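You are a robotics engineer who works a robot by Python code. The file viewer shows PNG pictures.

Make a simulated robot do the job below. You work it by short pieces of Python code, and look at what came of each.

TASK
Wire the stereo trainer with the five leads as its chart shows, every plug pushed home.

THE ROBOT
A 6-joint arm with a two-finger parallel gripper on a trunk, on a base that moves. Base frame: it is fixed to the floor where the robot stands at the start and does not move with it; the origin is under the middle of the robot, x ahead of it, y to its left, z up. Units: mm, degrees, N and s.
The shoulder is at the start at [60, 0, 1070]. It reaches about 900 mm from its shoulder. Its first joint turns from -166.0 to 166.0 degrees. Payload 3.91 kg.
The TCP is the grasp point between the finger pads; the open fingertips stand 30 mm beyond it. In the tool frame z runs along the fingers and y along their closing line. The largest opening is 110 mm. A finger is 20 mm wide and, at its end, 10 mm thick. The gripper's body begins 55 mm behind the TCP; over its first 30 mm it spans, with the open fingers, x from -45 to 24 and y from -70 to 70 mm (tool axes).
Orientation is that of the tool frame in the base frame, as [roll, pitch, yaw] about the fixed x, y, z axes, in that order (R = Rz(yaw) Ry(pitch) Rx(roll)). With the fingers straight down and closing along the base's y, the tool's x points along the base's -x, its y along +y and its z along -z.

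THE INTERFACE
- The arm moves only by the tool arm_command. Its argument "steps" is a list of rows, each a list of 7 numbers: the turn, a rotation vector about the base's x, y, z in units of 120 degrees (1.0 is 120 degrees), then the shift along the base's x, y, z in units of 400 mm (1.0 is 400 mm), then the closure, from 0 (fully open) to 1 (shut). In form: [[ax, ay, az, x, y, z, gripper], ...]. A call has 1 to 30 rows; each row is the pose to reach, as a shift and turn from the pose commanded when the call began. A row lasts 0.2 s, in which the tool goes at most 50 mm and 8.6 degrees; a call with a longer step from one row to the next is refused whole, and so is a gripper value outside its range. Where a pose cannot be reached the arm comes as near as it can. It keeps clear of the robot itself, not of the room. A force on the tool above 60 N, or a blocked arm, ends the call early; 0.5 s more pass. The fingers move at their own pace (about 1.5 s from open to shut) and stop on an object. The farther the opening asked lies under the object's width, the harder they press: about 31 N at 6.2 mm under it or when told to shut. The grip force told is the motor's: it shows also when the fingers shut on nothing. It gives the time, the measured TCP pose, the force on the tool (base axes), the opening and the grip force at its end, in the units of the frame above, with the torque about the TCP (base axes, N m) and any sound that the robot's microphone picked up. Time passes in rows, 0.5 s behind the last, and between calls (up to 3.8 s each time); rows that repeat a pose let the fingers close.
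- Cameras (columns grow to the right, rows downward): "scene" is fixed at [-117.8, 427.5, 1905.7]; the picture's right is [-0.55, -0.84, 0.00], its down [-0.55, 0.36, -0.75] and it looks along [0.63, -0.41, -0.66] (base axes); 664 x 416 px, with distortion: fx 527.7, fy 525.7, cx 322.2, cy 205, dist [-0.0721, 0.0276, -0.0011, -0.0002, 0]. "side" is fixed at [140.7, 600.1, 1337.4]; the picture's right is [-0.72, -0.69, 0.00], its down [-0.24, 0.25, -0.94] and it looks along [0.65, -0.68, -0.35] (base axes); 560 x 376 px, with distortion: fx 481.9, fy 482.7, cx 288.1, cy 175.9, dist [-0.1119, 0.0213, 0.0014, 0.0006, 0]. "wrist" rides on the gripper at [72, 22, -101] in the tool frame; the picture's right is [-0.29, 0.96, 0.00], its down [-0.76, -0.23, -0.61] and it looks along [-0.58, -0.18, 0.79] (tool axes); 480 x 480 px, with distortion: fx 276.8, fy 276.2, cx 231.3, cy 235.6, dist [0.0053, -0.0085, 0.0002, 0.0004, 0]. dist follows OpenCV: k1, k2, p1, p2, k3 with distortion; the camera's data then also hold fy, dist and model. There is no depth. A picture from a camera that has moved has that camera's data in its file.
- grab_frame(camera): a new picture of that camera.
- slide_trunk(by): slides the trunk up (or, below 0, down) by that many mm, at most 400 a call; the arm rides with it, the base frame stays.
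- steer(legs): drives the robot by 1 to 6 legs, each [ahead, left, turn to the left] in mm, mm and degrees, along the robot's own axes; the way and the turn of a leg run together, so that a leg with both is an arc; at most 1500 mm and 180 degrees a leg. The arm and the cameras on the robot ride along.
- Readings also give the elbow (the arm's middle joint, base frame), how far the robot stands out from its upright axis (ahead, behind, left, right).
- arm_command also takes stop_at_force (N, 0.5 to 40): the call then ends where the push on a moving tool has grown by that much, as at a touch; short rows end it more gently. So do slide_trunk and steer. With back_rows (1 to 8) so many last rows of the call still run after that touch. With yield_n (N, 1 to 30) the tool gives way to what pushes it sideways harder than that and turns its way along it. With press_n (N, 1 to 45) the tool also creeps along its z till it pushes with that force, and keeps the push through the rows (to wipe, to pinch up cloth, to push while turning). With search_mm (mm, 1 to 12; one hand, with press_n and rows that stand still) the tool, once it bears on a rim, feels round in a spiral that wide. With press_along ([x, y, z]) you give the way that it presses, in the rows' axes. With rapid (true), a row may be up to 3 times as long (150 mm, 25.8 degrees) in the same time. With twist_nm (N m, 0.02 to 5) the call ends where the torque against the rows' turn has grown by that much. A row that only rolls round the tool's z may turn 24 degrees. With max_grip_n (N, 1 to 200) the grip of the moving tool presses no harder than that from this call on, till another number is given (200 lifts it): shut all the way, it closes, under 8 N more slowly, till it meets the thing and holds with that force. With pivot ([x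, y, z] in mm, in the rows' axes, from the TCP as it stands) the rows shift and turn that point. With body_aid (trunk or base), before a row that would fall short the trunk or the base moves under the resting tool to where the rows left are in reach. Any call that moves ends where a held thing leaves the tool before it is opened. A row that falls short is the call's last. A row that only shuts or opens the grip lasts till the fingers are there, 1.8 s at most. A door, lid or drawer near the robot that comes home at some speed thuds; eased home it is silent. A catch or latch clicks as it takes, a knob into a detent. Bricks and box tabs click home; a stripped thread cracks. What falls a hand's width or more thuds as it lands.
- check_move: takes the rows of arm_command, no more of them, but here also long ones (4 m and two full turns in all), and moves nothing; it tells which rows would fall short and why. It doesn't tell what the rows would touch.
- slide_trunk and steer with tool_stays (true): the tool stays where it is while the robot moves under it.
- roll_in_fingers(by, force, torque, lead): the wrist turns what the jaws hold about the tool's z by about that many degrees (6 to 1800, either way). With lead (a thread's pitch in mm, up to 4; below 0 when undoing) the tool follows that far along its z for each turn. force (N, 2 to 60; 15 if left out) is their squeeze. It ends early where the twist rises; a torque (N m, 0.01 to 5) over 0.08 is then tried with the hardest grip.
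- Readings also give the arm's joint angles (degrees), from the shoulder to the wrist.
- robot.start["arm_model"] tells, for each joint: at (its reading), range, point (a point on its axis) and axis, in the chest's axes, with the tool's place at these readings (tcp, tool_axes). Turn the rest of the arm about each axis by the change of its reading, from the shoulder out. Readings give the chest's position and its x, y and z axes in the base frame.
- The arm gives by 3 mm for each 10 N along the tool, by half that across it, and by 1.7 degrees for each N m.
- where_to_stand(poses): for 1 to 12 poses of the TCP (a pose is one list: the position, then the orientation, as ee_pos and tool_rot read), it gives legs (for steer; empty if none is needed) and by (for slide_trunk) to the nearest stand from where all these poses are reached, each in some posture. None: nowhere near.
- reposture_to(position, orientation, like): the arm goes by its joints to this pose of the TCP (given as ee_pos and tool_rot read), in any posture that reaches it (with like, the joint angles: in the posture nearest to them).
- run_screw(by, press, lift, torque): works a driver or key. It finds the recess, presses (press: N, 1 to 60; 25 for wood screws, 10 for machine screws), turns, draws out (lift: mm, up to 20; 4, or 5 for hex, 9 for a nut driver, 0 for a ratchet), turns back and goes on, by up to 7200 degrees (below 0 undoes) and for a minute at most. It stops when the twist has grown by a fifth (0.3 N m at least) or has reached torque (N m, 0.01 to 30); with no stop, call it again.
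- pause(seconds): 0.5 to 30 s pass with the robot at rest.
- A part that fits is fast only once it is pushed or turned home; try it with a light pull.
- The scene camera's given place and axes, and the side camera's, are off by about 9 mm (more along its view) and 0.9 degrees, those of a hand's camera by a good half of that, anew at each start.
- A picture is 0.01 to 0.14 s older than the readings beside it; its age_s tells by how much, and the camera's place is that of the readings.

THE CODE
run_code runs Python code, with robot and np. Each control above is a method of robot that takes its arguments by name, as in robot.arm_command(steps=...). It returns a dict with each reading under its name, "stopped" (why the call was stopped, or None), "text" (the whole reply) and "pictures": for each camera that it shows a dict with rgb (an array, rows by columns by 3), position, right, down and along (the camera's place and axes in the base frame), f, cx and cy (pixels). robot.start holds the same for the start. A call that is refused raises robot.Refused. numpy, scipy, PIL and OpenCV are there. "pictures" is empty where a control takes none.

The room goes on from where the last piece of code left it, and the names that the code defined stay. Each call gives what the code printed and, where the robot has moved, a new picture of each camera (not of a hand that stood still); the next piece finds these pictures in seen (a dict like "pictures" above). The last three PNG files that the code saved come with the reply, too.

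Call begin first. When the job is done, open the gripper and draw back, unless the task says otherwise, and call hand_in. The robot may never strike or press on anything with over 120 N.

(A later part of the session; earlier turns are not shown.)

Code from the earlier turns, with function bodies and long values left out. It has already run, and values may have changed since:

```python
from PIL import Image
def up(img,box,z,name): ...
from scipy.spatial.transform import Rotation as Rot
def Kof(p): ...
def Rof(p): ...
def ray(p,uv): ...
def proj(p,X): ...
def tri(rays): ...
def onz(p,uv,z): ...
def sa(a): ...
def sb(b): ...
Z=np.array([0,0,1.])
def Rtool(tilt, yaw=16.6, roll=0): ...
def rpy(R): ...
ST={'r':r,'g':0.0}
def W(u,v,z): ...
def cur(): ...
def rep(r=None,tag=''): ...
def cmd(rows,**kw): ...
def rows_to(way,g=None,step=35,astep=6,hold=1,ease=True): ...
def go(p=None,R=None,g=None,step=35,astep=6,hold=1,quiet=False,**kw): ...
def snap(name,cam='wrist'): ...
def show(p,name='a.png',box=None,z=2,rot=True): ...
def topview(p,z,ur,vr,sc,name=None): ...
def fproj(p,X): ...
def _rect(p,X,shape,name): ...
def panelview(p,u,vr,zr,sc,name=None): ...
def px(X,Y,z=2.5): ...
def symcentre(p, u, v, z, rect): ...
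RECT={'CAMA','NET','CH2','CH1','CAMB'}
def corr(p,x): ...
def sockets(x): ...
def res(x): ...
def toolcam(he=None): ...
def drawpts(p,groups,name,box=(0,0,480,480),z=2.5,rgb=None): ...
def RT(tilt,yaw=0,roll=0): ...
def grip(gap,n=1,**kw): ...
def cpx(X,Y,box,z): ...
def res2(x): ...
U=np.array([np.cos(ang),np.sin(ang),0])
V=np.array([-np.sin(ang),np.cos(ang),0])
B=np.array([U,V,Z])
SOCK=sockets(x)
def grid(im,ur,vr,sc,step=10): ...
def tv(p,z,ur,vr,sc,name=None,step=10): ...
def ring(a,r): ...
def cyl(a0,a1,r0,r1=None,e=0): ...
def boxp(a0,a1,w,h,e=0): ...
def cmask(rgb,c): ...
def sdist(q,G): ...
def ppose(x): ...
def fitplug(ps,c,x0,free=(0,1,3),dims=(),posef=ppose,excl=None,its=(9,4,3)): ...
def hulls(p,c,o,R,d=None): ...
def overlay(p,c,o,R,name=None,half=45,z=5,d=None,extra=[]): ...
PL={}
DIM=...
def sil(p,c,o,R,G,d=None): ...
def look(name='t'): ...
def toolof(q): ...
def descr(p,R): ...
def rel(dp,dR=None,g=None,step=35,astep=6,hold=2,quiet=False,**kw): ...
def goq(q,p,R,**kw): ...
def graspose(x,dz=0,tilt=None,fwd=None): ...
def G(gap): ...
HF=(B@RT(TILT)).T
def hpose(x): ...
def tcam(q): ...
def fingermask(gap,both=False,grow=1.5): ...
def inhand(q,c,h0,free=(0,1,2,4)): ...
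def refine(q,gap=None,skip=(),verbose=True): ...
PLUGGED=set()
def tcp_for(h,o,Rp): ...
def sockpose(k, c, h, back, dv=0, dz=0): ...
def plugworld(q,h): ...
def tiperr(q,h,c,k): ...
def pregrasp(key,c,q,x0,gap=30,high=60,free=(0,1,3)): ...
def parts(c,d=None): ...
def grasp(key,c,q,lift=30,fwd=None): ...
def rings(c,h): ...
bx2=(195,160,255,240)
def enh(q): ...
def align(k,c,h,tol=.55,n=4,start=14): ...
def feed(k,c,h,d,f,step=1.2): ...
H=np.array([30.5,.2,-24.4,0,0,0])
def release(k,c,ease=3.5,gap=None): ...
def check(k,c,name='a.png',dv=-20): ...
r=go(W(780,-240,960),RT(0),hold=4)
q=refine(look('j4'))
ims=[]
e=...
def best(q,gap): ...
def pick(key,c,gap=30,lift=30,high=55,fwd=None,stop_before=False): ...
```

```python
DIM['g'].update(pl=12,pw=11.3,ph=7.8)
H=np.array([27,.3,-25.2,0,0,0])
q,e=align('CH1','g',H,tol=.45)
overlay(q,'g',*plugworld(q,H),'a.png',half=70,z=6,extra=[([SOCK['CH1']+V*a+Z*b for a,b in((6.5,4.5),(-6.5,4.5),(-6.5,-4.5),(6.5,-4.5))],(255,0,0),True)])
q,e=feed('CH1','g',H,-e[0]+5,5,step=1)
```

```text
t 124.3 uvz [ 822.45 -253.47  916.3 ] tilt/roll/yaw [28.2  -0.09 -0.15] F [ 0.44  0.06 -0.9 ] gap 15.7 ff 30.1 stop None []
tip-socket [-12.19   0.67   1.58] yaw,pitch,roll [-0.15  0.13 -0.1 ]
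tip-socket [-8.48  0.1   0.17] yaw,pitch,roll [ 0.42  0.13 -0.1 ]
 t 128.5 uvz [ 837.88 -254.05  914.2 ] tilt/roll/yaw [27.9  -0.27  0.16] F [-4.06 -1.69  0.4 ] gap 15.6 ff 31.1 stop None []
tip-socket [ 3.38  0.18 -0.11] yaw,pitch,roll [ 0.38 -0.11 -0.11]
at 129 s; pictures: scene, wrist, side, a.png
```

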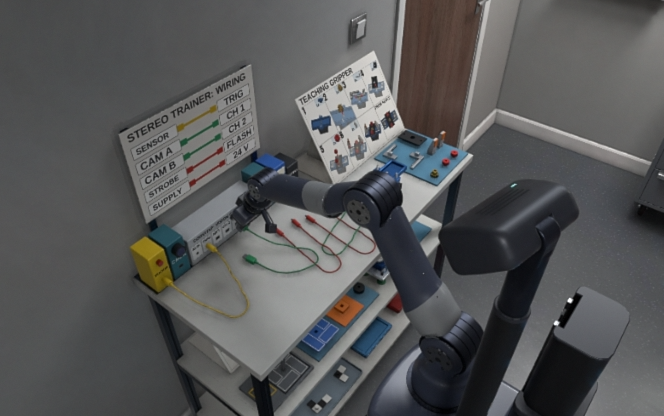

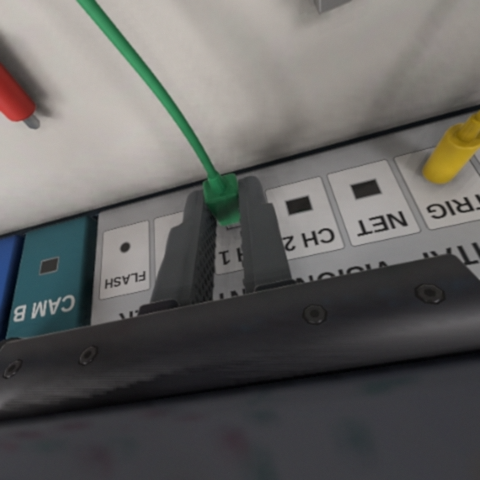

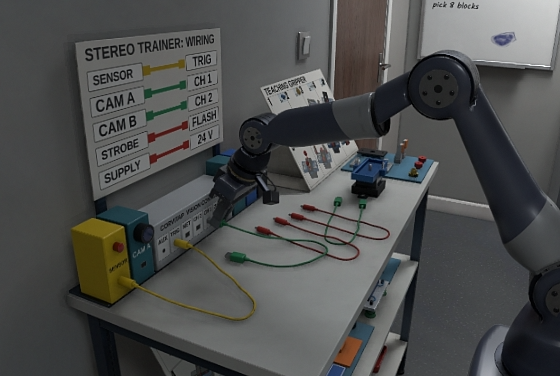

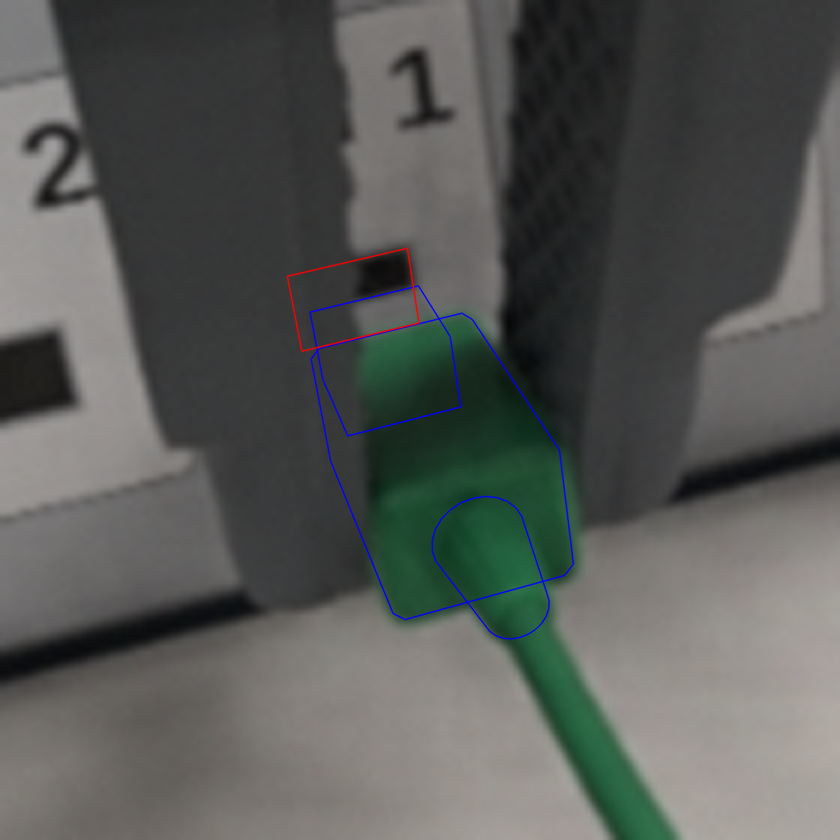

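```python
q,e=feed('CH1','g',H,12-e[0]+3,18,step=1)
overlay(q,'g',*plugworld(q,H),'a.png',half=70,z=6,extra=[([SOCK['CH1']+V*a+Z*b for a,b in((6.5,4.5),(-6.5,4.5),(-6.5,-4.5),(6.5,-4.5))],(255,0,0),True)]);
```

```text
t 131.3 uvz [ 847.11 -254.22  915.  ] tilt/roll/yaw [27.7  -0.09  0.35] F [-10.21   1.34   2.  ] gap 15.6 ff 30.8 stop None ['heard: snap']
tip-socket [12.3   0.08 -0.2 ] yaw,pitch,roll [ 0.39 -0.34 -0.11]
at 131 s; pictures: scene, wrist, side, a.png
```

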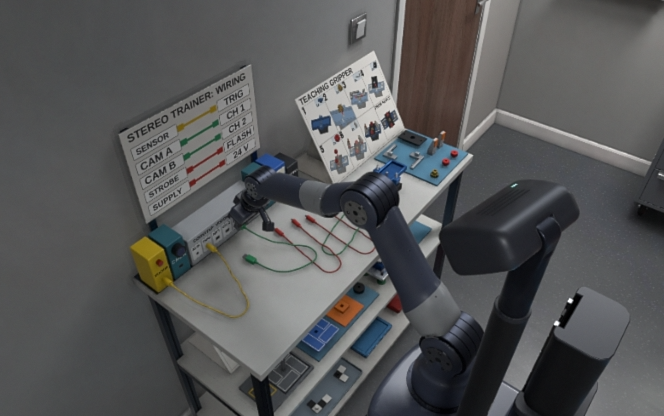

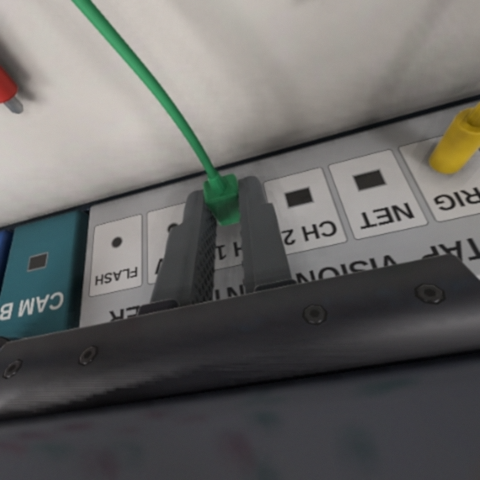

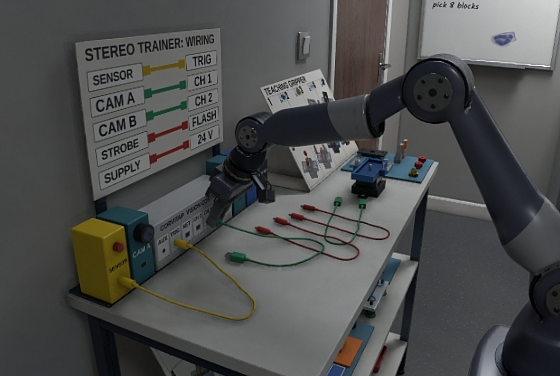

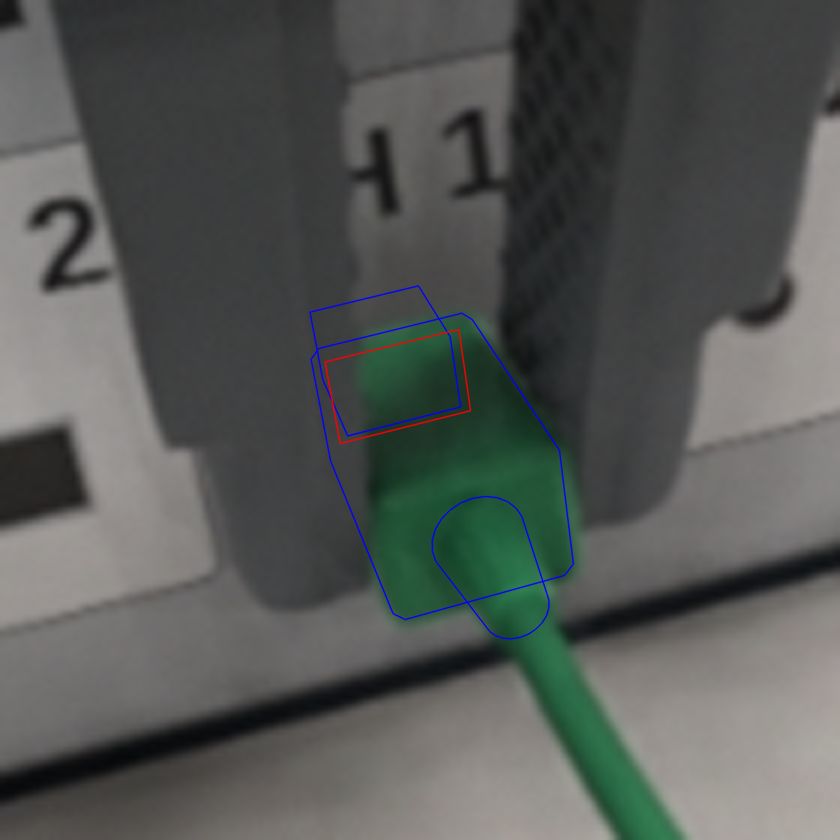

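```python
q,e=feed('CH1','g',H,2,18,step=.7)
release('CH1','g',ease=4.5); q=check('CH1','g')
r=go(W(760,-210,960),RT(3),hold=4); q=refine(look('j5'))
x,d,e=fitplug([q],'g',PL['g1']); print(x,e); PL['g1']=x; overlay(q,'g',*ppose(x),'b.png',half=45,z=7)
r=go(W(680,-320,1010),RT(-10),hold=3); q=look('j6')
tv(q,853,(490,830),(-580,-120),2.8,'c.png',20);
```

```text
t 132.0 uvz [ 847.24 -254.16  915.1 ] tilt/roll/yaw [27.4  0.   0.3] F [-13.47  -0.19   2.6 ] gap 15.6 ff 31.3 stop None []
tip-socket [12.47  0.03 -0.21] yaw,pitch,roll [ 0.33 -0.51 -0.09]
 t 133.0 uvz [ 847.11 -254.22  914.9 ] tilt/roll/yaw [27.9  0.   0.4] F [-4.08 -0.83 -1.2 ] gap 15.6 ff 31.3 stop None []
 t 135.1 uvz [ 835.35 -254.99  939.2 ] tilt/roll/yaw [27.8  -0.09  0.35] F [-0.37  1.08  0.7 ] gap 21.7 ff 0.0 stop None []
 t 137.8 uvz [ 795.32 -272.8   966.5 ] tilt/roll/yaw [-3.   0.  -0.1] F [-0.25 -0.13 -0.1 ] gap 110.0 ff 0.0 stop None []
refine [('CH2', 0.09, -1.18), ('24V', -0.48, -1.26), ('FLASH', -0.81, -1.31)] shift [ 0.97  0.12 -0.14] res 0.06
 t 139.3 uvz [ 759.91 -210.55  958.6 ] tilt/roll/yaw [ 2.8  0.1 -0.1] F [ 0.07  0.51 -0.1 ] gap 110.0 ff 0.2 stop None []
refine [('NET', -0.69, 0.33), ('CH2', -0.69, 0.26)] shift [-0.06  0.56 -0.18] res 0.03
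[ 782.15 -195.65  856.6     5.04    0.      0.  ] 0.11599531375692061
 t 141.2 uvz [ 680.33 -322.45 1010.3 ] tilt/roll/yaw [-9.9   0.2   0.07] F [-0.73  0.03  1.5 ] gap 110.0 ff 0.1 stop None []
at 141 s; pictures: scene, wrist, side, a.png, b.png, c.png
```

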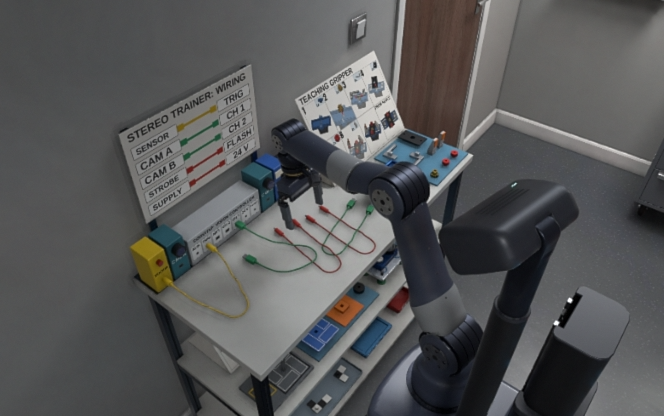

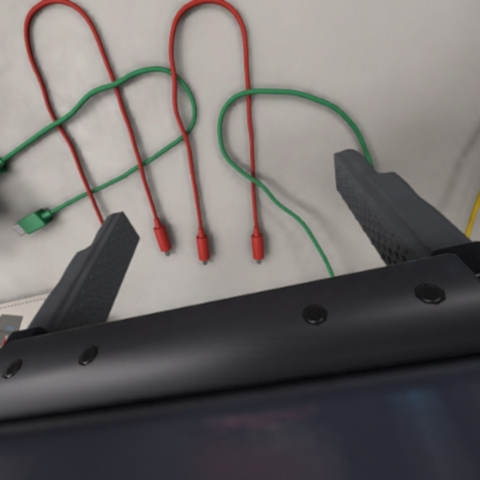

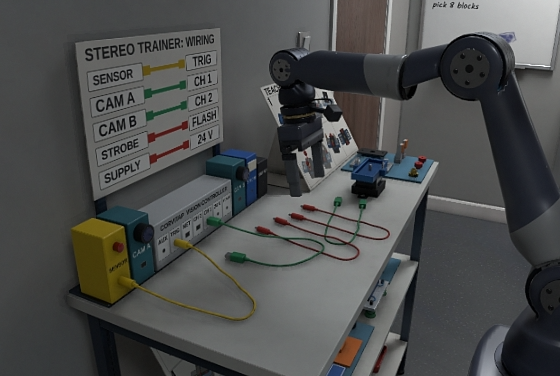

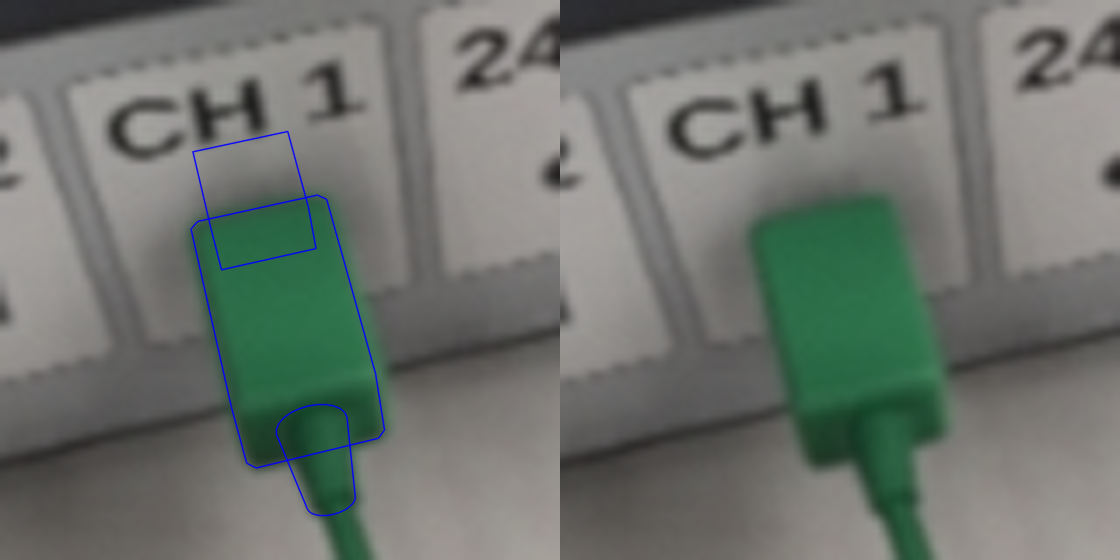

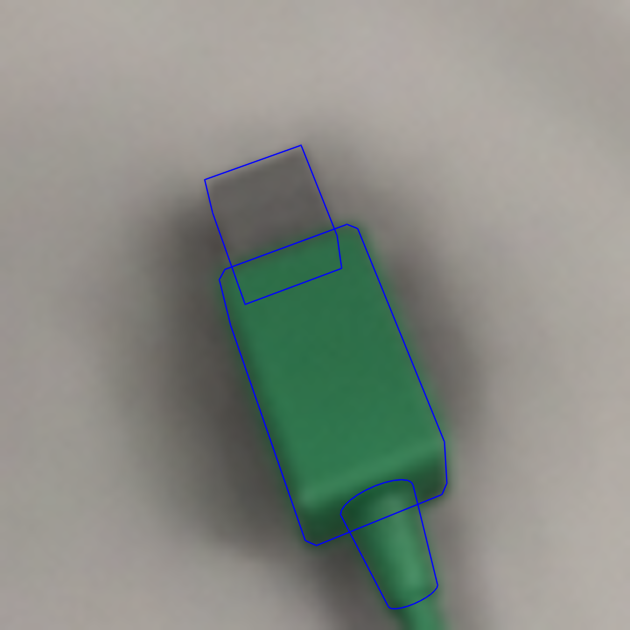

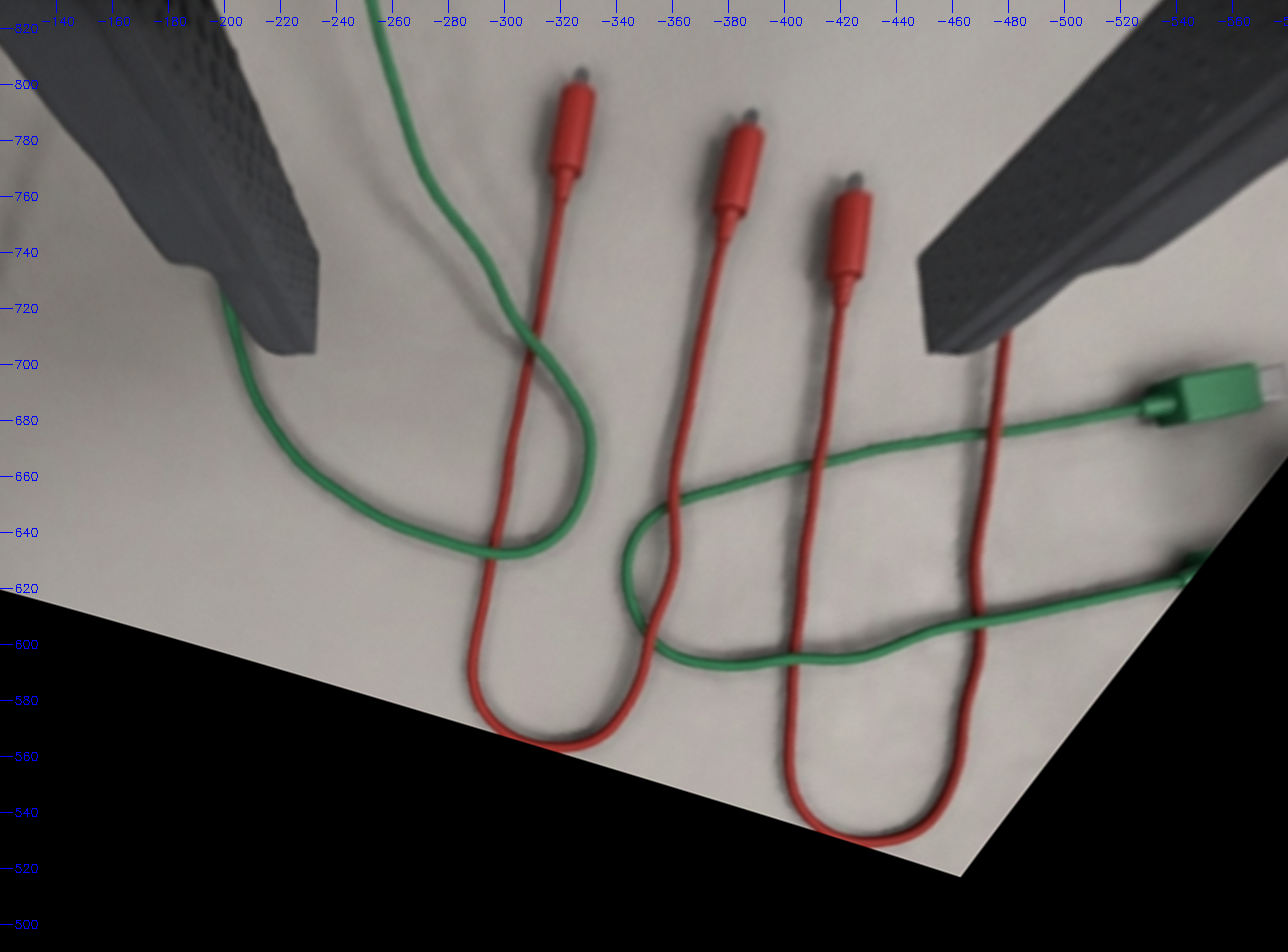

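```python
r=go(W(740,-210,980),RT(20),g=G(32),hold=0,quiet=True)
h=pick('g1','g',gap=32,lift=40)
```

```text
near [ 781.54 -195.86  856.6     4.09    0.      0.  ] 0.119 top [ 782.15 -195.65  856.6     5.04    0.      0.  ]
no sockets
 t 148.0 uvz [ 756.36 -197.95  880.7 ] tilt/roll/yaw [28.    0.26  4.94] F [0.38 0.5  1.8 ] gap 32.2 ff 0.1 stop None []
 t 148.9 uvz [ 756.11 -198.39  880.6 ] tilt/roll/yaw [28.   0.   4.8] F [-0.   -0.95  2.9 ] gap 15.8 ff 31.5 stop None []
no sockets
expected in hand [ 26.64   0.82 -23.83] [ 0.17 -0.05 -0.2 ]
 t 150.4 uvz [ 755.79 -198.08  921.8 ] tilt/roll/yaw [28.1   0.35  5.09] F [-0.54 -0.03  0.7 ] gap 15.8 ff 30.8 stop None []
inhand [ 26.64   0.   -24.54   0.    -0.05   0.  ] 0.216
at 150 s; pictures: scene, wrist, side, a.png, b.png
```

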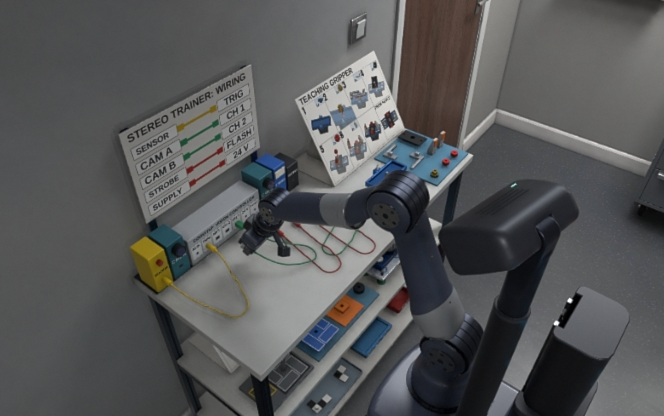

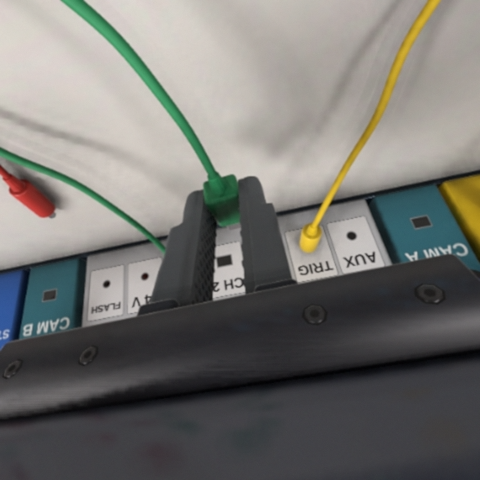

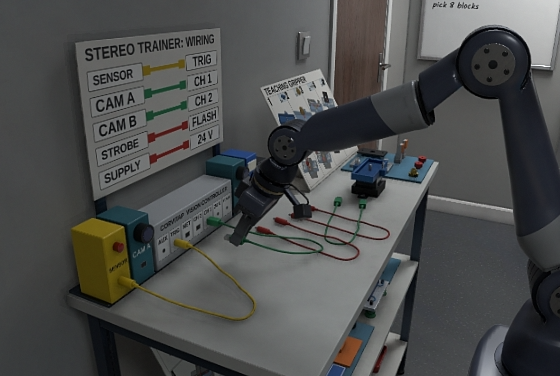

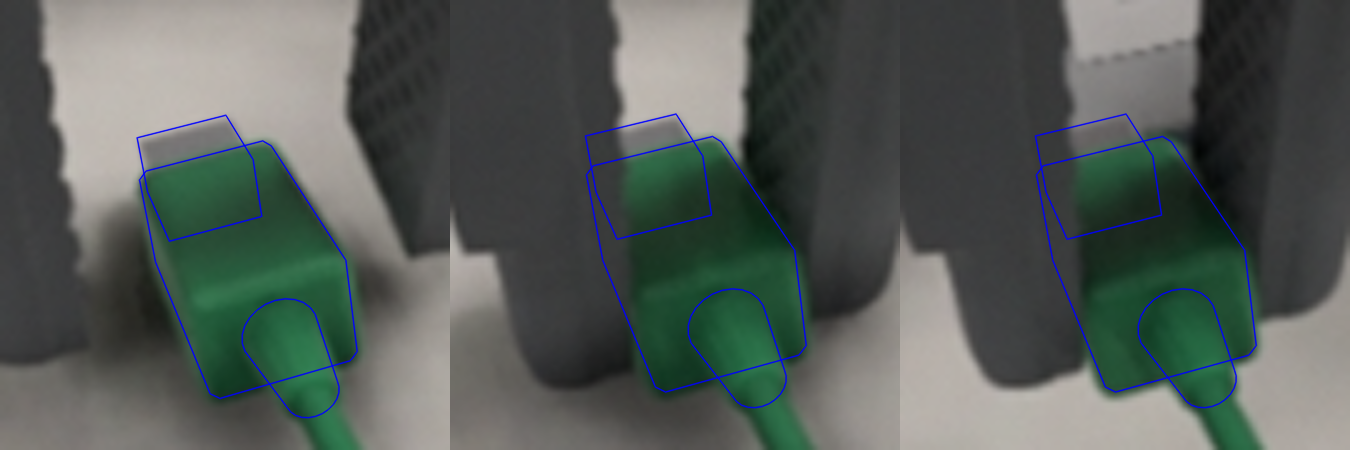

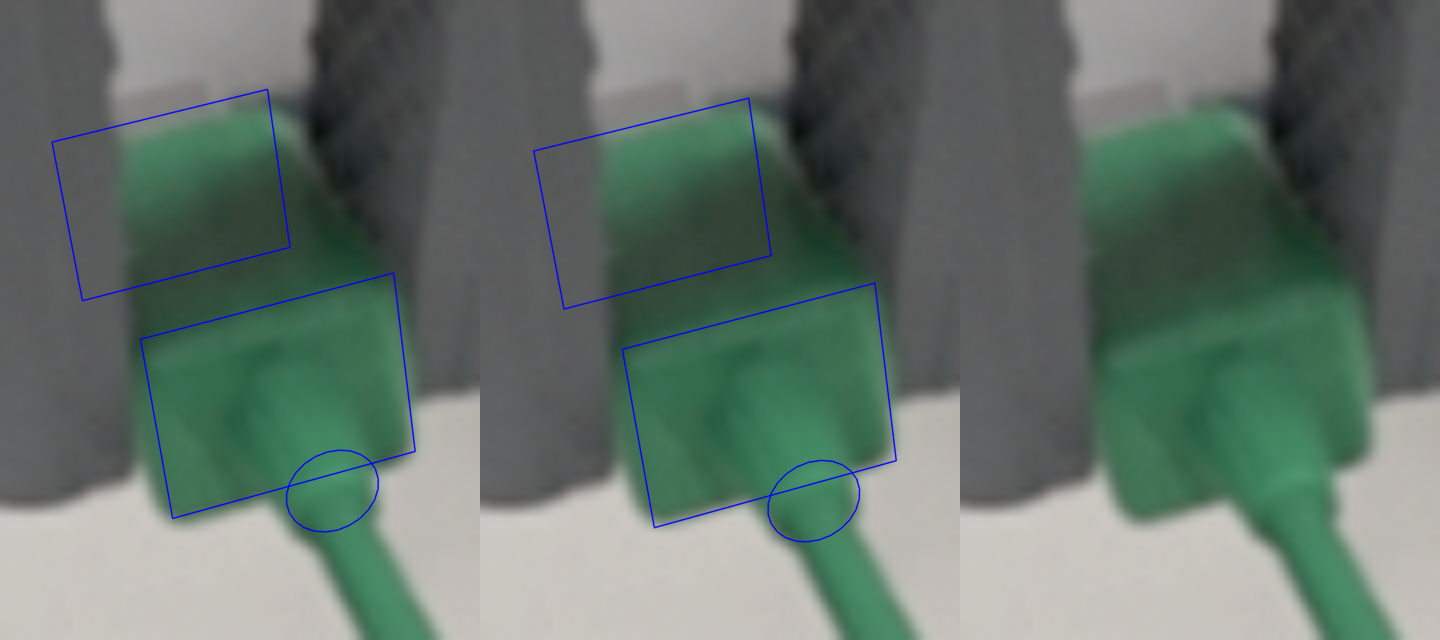

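```python
def srect(k): return [([SOCK[k]+V*a+Z*b for a,b in((6.5,4.5),(-6.5,4.5),(-6.5,-4.5),(6.5,-4.5))],(255,0,0),True)] if k in RECT else [(SOCK[k]+ring(0,3.2)@B,(255,0,0),True)]
H=np.array([27,.3,-24.9,0,0,0])
r=go(W(770,-190,938),RT(28),step=15,hold=0)
r=go(W(790,-49,938),RT(28),step=15,hold=0)
q,e=align('CAMA','g',H,tol=.45)
overlay(q,'g',*plugworld(q,H),'a.png',half=70,z=6,extra=srect('CAMA'))
q,e=feed('CAMA','g',H,-e[0]+5,6,step=1)
```

```text
t 151.3 uvz [ 768.67 -189.03  937.8 ] tilt/roll/yaw [28.  0. -0.] F [ 0.51  0.88 -0.4 ] gap 15.8 ff 30.7 stop None []
 t 153.6 uvz [791.99 -49.65 937.2 ] tilt/roll/yaw [28.   -0.09 -0.15] F [-0.13 -0.38  0.2 ] gap 15.7 ff 31.4 stop None []
 t 154.9 uvz [821.12 -48.42 913.8 ] tilt/roll/yaw [28.   -0.09 -0.15] F [ 0.32 -0.    1.1 ] gap 15.7 ff 31.0 stop None []
tip-socket [-14.25   0.59  -0.8 ] yaw,pitch,roll [-0.04  0.05  0.01]
tip-socket [-8.58 -0.59 -0.54] yaw,pitch,roll [-0.07  0.   -0.09]
tip-socket [-5.47 -1.11  0.22] yaw,pitch,roll [-0.02 -0.02 -0.09]
tip-socket [-5.93 -0.13  0.22] yaw,pitch,roll [-0.02  0.05 -0.03]
 t 160.7 uvz [838.26 -49.58 914.8 ] tilt/roll/yaw [27.6  -0.18 -0.19] F [-3.58 -1.53 -1.6 ] gap 15.7 ff 30.2 stop None []
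tip-socket [ 3.57 -0.1  -0.31] yaw,pitch,roll [-0.22 -0.28 -0.14]
at 161 s; pictures: scene, wrist, side, a.png
```

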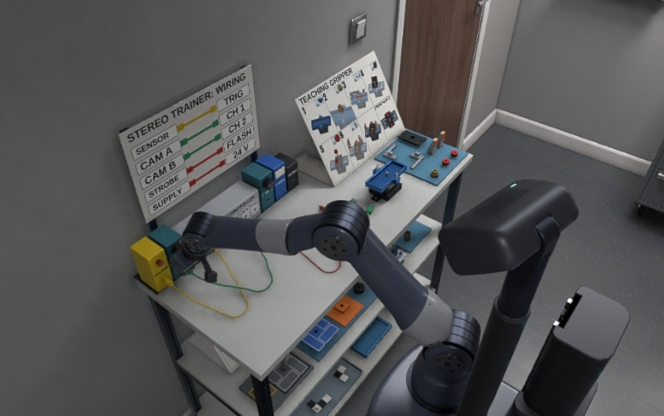

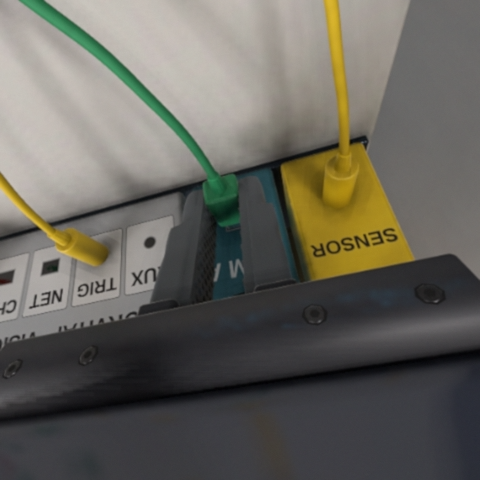

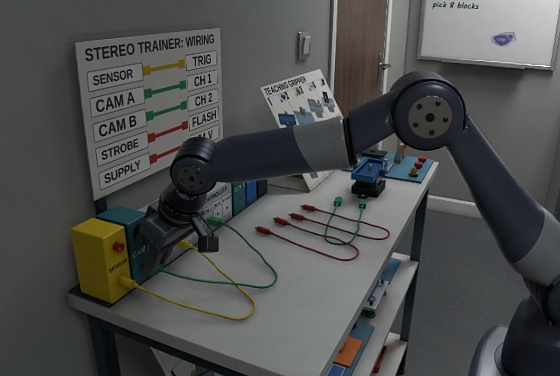

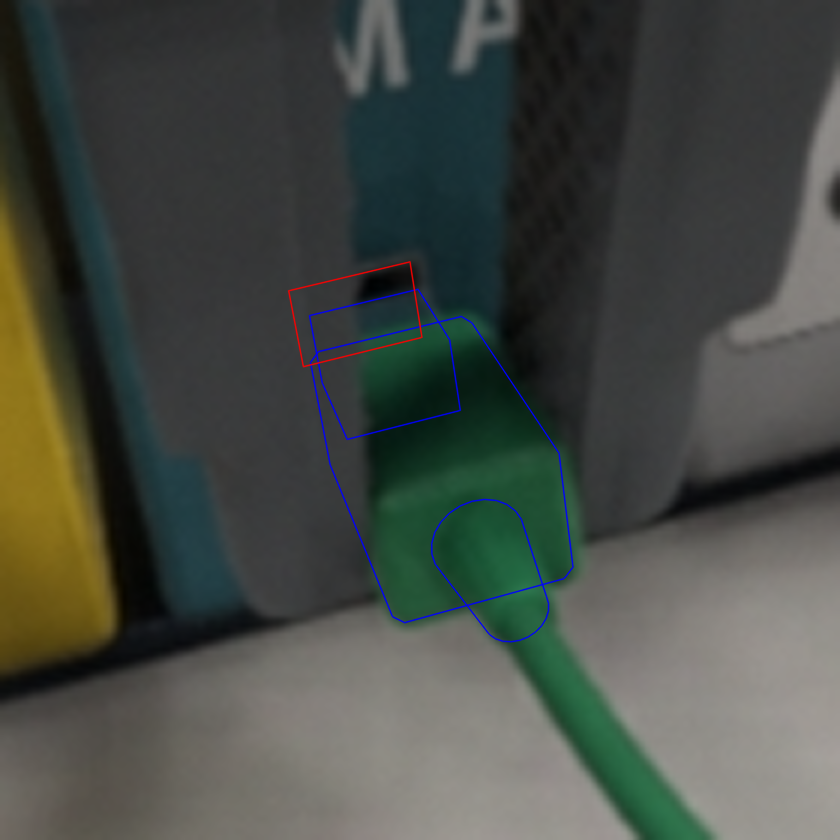

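```python
q,e=feed('CAMA','g',H,12-e[0]+4.5,18,step=1); print(B@np.array(ST['r']['torque']))
if 'snap' in ST['r']['text'] and e[0]>11.3:
    release('CAMA','g',ease=4.5); q=check('CAMA','g')
```

```text
t 163.6 uvz [849.14 -48.93 914.5 ] tilt/roll/yaw [27.3  -0.36 -0.28] F [-13.73  -1.58  -1.3 ] gap 15.7 ff 31.3 stop None ['heard: snap']
tip-socket [12.65  0.19 -0.25] yaw,pitch,roll [-0.25 -0.85 -0.18]
[-0.04  0.29 -0.04]
 t 164.7 uvz [848.92 -48.96 914.2 ] tilt/roll/yaw [27.7  -0.18 -0.19] F [-3.52 -1.98 -0.9 ] gap 15.7 ff 31.0 stop None []
 t 166.6 uvz [835.99 -48.49 939.8 ] tilt/roll/yaw [28.1   0.18 -0.31] F [-0.53  0.6   0.4 ] gap 21.8 ff 0.0 stop None []
 t 169.0 uvz [794.21 -68.66 964.  ] tilt/roll/yaw [-2.9   0.1  -0.11] F [-0.47  0.79  0.  ] gap 109.8 ff 0.0 stop None []
refine [('AUX', -0.1, -0.34), ('NET', -0.51, -0.49)] shift [ 0.41 -0.08 -0.2 ] res 0.06
at 169 s; pictures: scene, wrist, side, a.png
```

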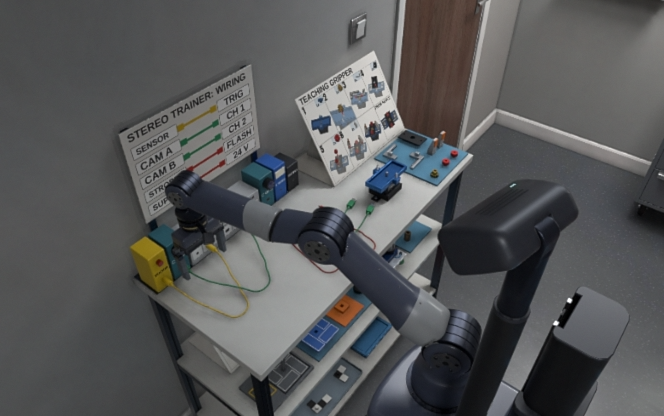

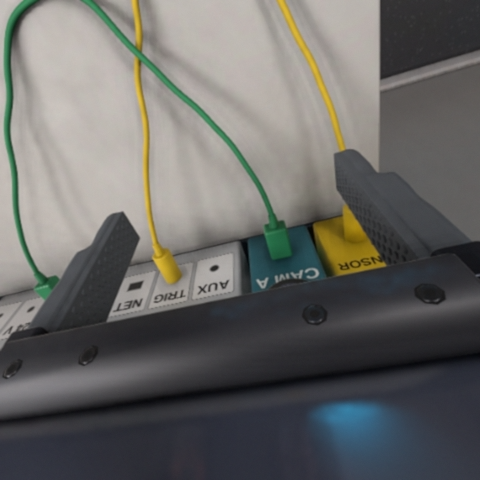

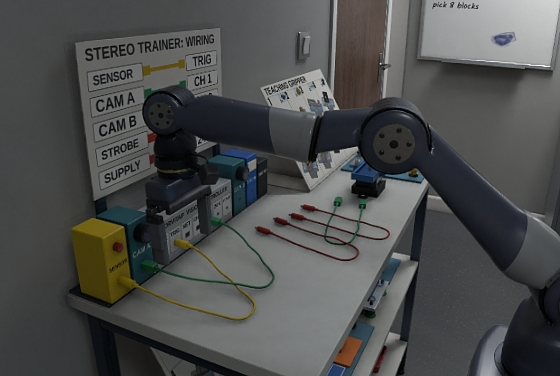

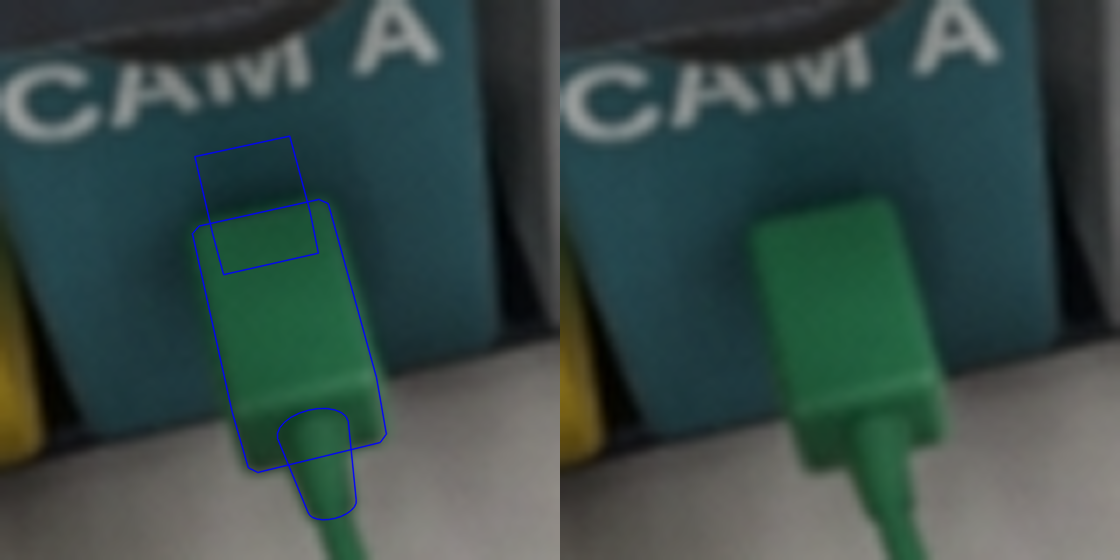

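```python
r=go(W(770,-100,975),RT(0),hold=0,quiet=True)
r=go(W(775,-370,965),RT(0),hold=4); q=refine(look('j7'))
PL['r1']=np.array([794,-327,856.1,-10,0,0]);PL['r2']=np.array([779.5,-386.6,856.1,-13,0,0]);PL['r3']=np.array([756,-423.5,856.1,-7,0,0])
ims=[]
for k in('r1','r2','r3'):
    x,d,e=fitplug([q],'r',PL[k],excl=[fingermask(110,True)]); print(k,x,e); PL[k]=x; ims.append(overlay(q,'r',*ppose(x),half=40,z=5.5))
Image.fromarray(np.hstack(ims)).save('c.png')
h=pick('r1','r',gap=28,lift=30)
```

```text
t 173.4 uvz [ 776.73 -367.96  966.2 ] tilt/roll/yaw [0.  0.  0.4] F [0.  0.  0.5] gap 109.8 ff 0.1 stop None []
refine [('24V', -0.19, 0.39), ('FLASH', -0.31, 0.37), ('CAMB', -0.58, 0.44), ('STROBE', -0.46, 0.3)] shift [ 0.3   0.31 -0.62] res 0.195
r1 [ 793.58 -326.77  856.1    -9.82    0.      0.  ] 0.05875195949084508
r2 [ 779.08 -385.97  856.1   -12.85    0.      0.  ] 0.05425217730444062
r3 [ 756.65 -423.38  856.1    -6.48    0.      0.  ] 0.06194756060054036
near [ 793.1  -326.41  856.1    -9.61    0.      0.  ] 0.09 top [ 793.58 -326.77  856.1    -9.82    0.      0.  ]
no sockets
 t 179.6 uvz [ 767.3 -321.9  881.1] tilt/roll/yaw [28.1  0.  -9.6] F [0.16 0.79 1.1 ] gap 27.5 ff 0.0 stop None []
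 t 180.6 uvz [ 767.36 -322.66  881.6 ] tilt/roll/yaw [28.1  0.  -9.6] F [-0.22 -0.03  2.6 ] gap 11.5 ff 30.7 stop None []
no sockets
expected in hand [ 26.9    0.41 -25.22] [-0.18 -0.13 -0.04]
 t 181.9 uvz [ 767.66 -319.91  910.2 ] tilt/roll/yaw [28.  -0.  -9.6] F [ 0.44 -0.57 -0.4 ] gap 11.5 ff 31.0 stop None []
inhand [ 26.9    0.   -25.13   0.    -0.13   0.  ] 0.176
at 182 s; pictures: scene, wrist, side, c.png, a.png, b.png
```

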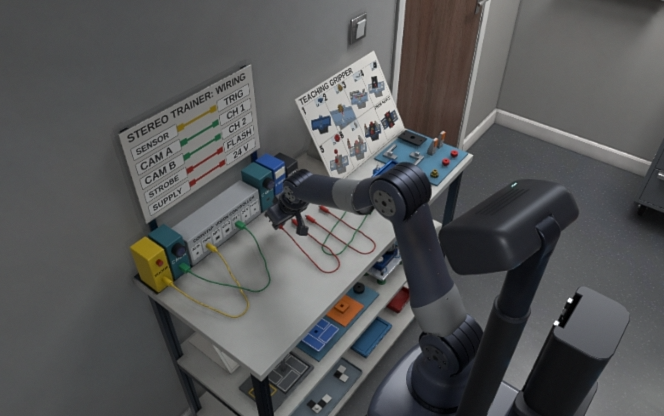

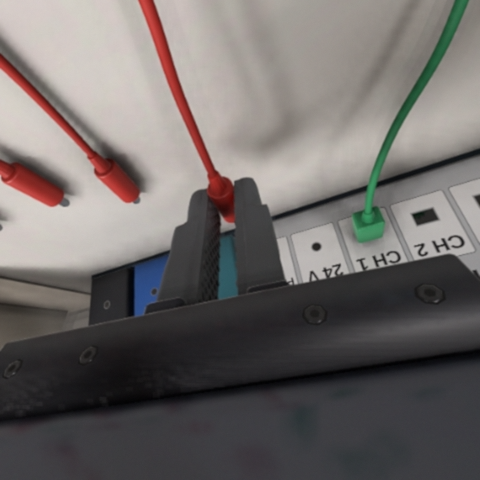

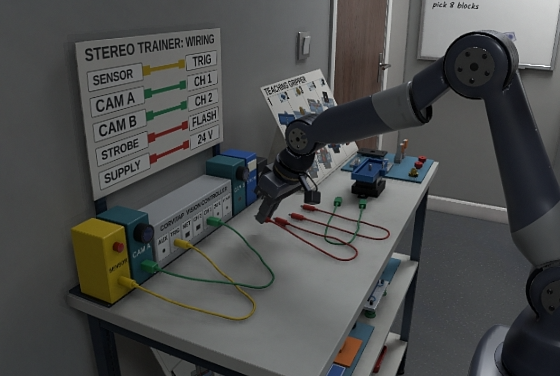

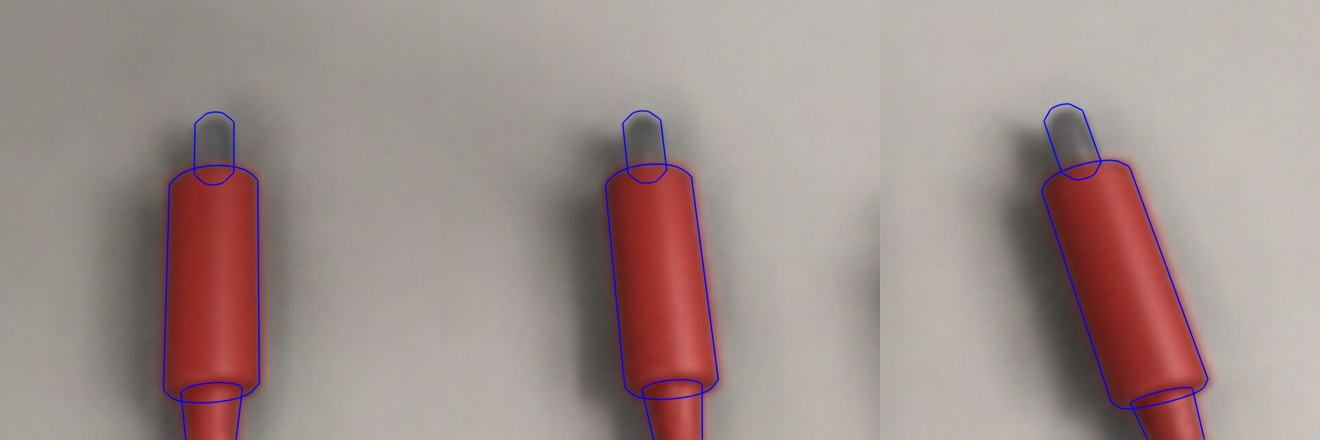

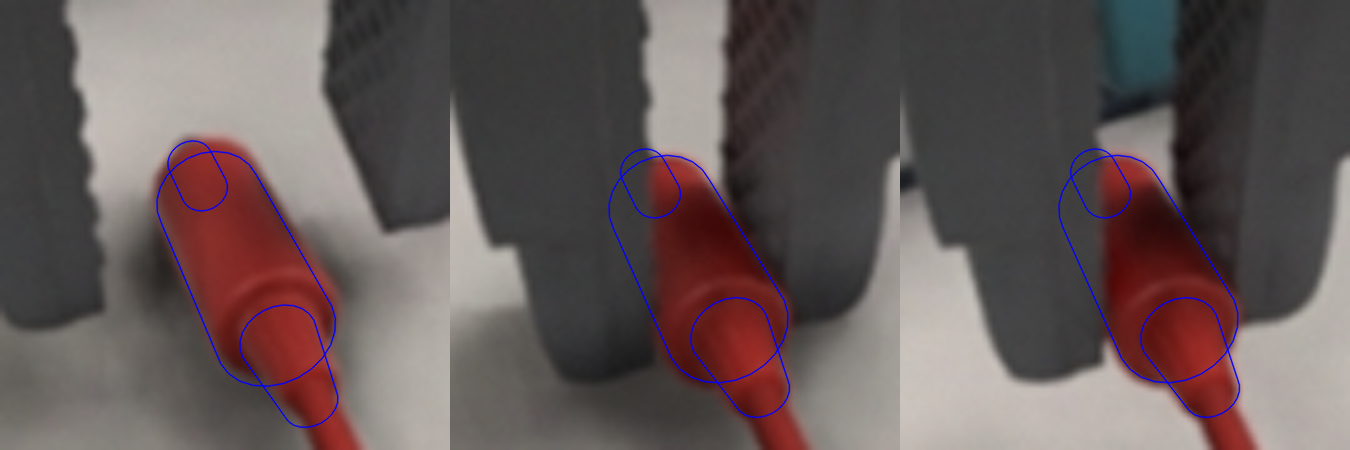

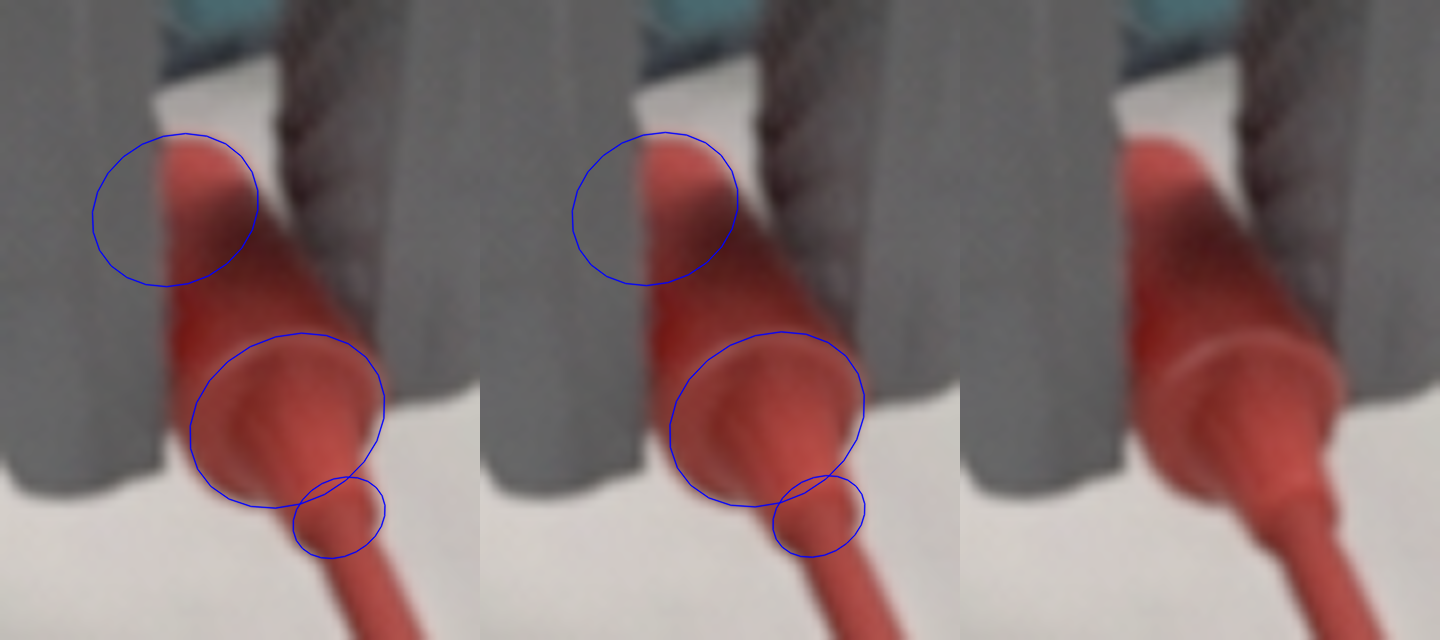

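```python
DIM['r'].update(pl=9)
def insert(k,c,H,name='b.png'):
    pl=DIM[c]['pl']
    out=align(k,c,H,tol=.45)
    if out is None: return False
    q,e=out
    im=overlay(q,c,*plugworld(q,H),None,half=55,z=6,extra=srect(k))
    q,e=feed(k,c,H,-e[0]+5,7,step=1)
    ok=False
    if e[0]>2:
        snap1='snap' in ST['r']['text']
        q,e=feed(k,c,H,pl-e[0]+4.5,20,step=1)
        ok=(snap1 or 'snap' in ST['r']['text']) and e[0]>pl-.8
    Image.fromarray(np.hstack([im,overlay(q,c,*plugworld(q,H),None,half=55,z=6,extra=srect(k))])).save(name)
    print('seated',ok); return ok
H=np.array([27.2,.2,-25.2,0,0,0])
ok=insert('FLASH','r',H)
if ok: release('FLASH','r',ease=4.5); q=check('FLASH','r')
```

```text
t 184.0 uvz [ 822.22 -329.62  916.6 ] tilt/roll/yaw [28.3  -0.18  0.1 ] F [-0.19  0.38 -0.1 ] gap 11.5 ff 31.3 stop None []
tip-socket [-14.68  -1.71   1.77] yaw,pitch,roll [ 0.    0.19 -0.16]
tip-socket [-9.02  0.1  -0.83] yaw,pitch,roll [-0.01 -0.11  0.22]
tip-socket [-6.05 -0.14  0.  ] yaw,pitch,roll [ 0.01 -0.02  0.24]
 t 188.4 uvz [ 837.7  -327.89  915.6 ] tilt/roll/yaw [27.9   0.27  0.04] F [ 0.06 -0.44 -0.8 ] gap 11.5 ff 31.4 stop stopped in row 8: the force on the tool changed by as much as was asked; the commanded pose now lies on the row's line, as far along as the tool got []
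tip-socket [ 0.24 -0.11  0.14] yaw,pitch,roll [ 0.07 -0.1   0.27]
seated False
at 188 s; pictures: scene, wrist, side, b.png
```

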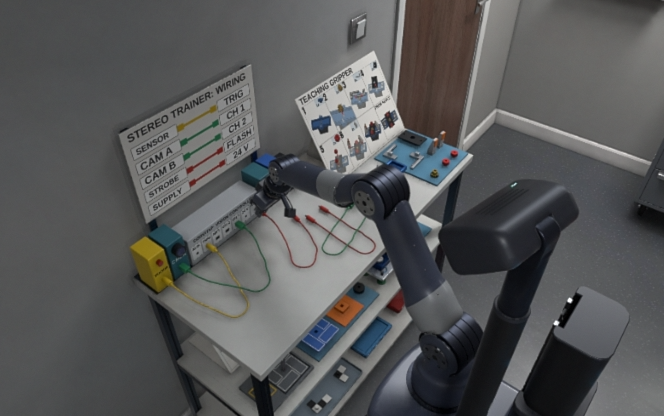

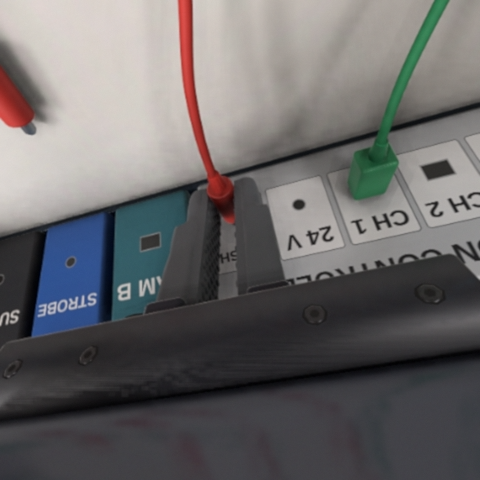

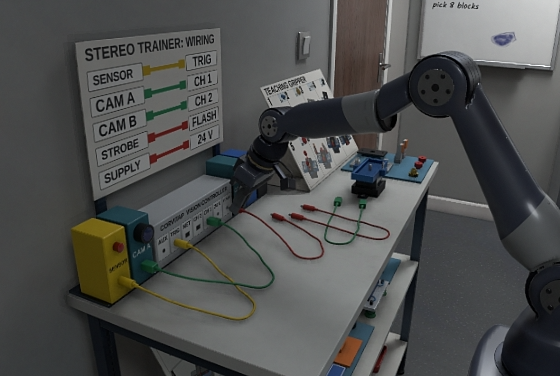

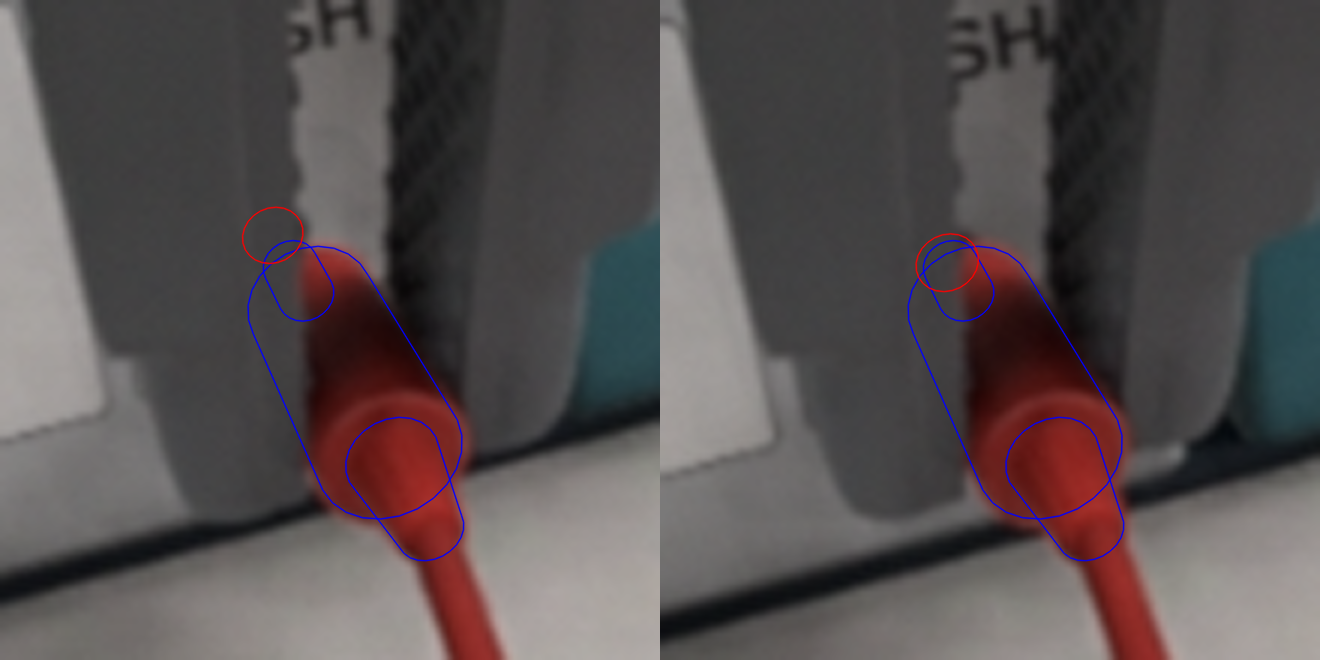

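```python
q,e=feed('FLASH','r',H,4,15,step=.7); print(B@np.array(ST['r']['torque']))
overlay(q,'r',*plugworld(q,H),'a.png',half=55,z=6,extra=srect('FLASH'));
```

```text
t 190.1 uvz [ 841.3  -328.16  915.4 ] tilt/roll/yaw [27.8   0.27  0.04] F [-4.24  0.27  0.9 ] gap 11.5 ff 31.1 stop None []
tip-socket [ 2.89 -0.14 -0.01] yaw,pitch,roll [ 0.07 -0.23  0.27]
[0.04 0.08 0.04]
at 190 s; pictures: scene, wrist, side, a.png
```

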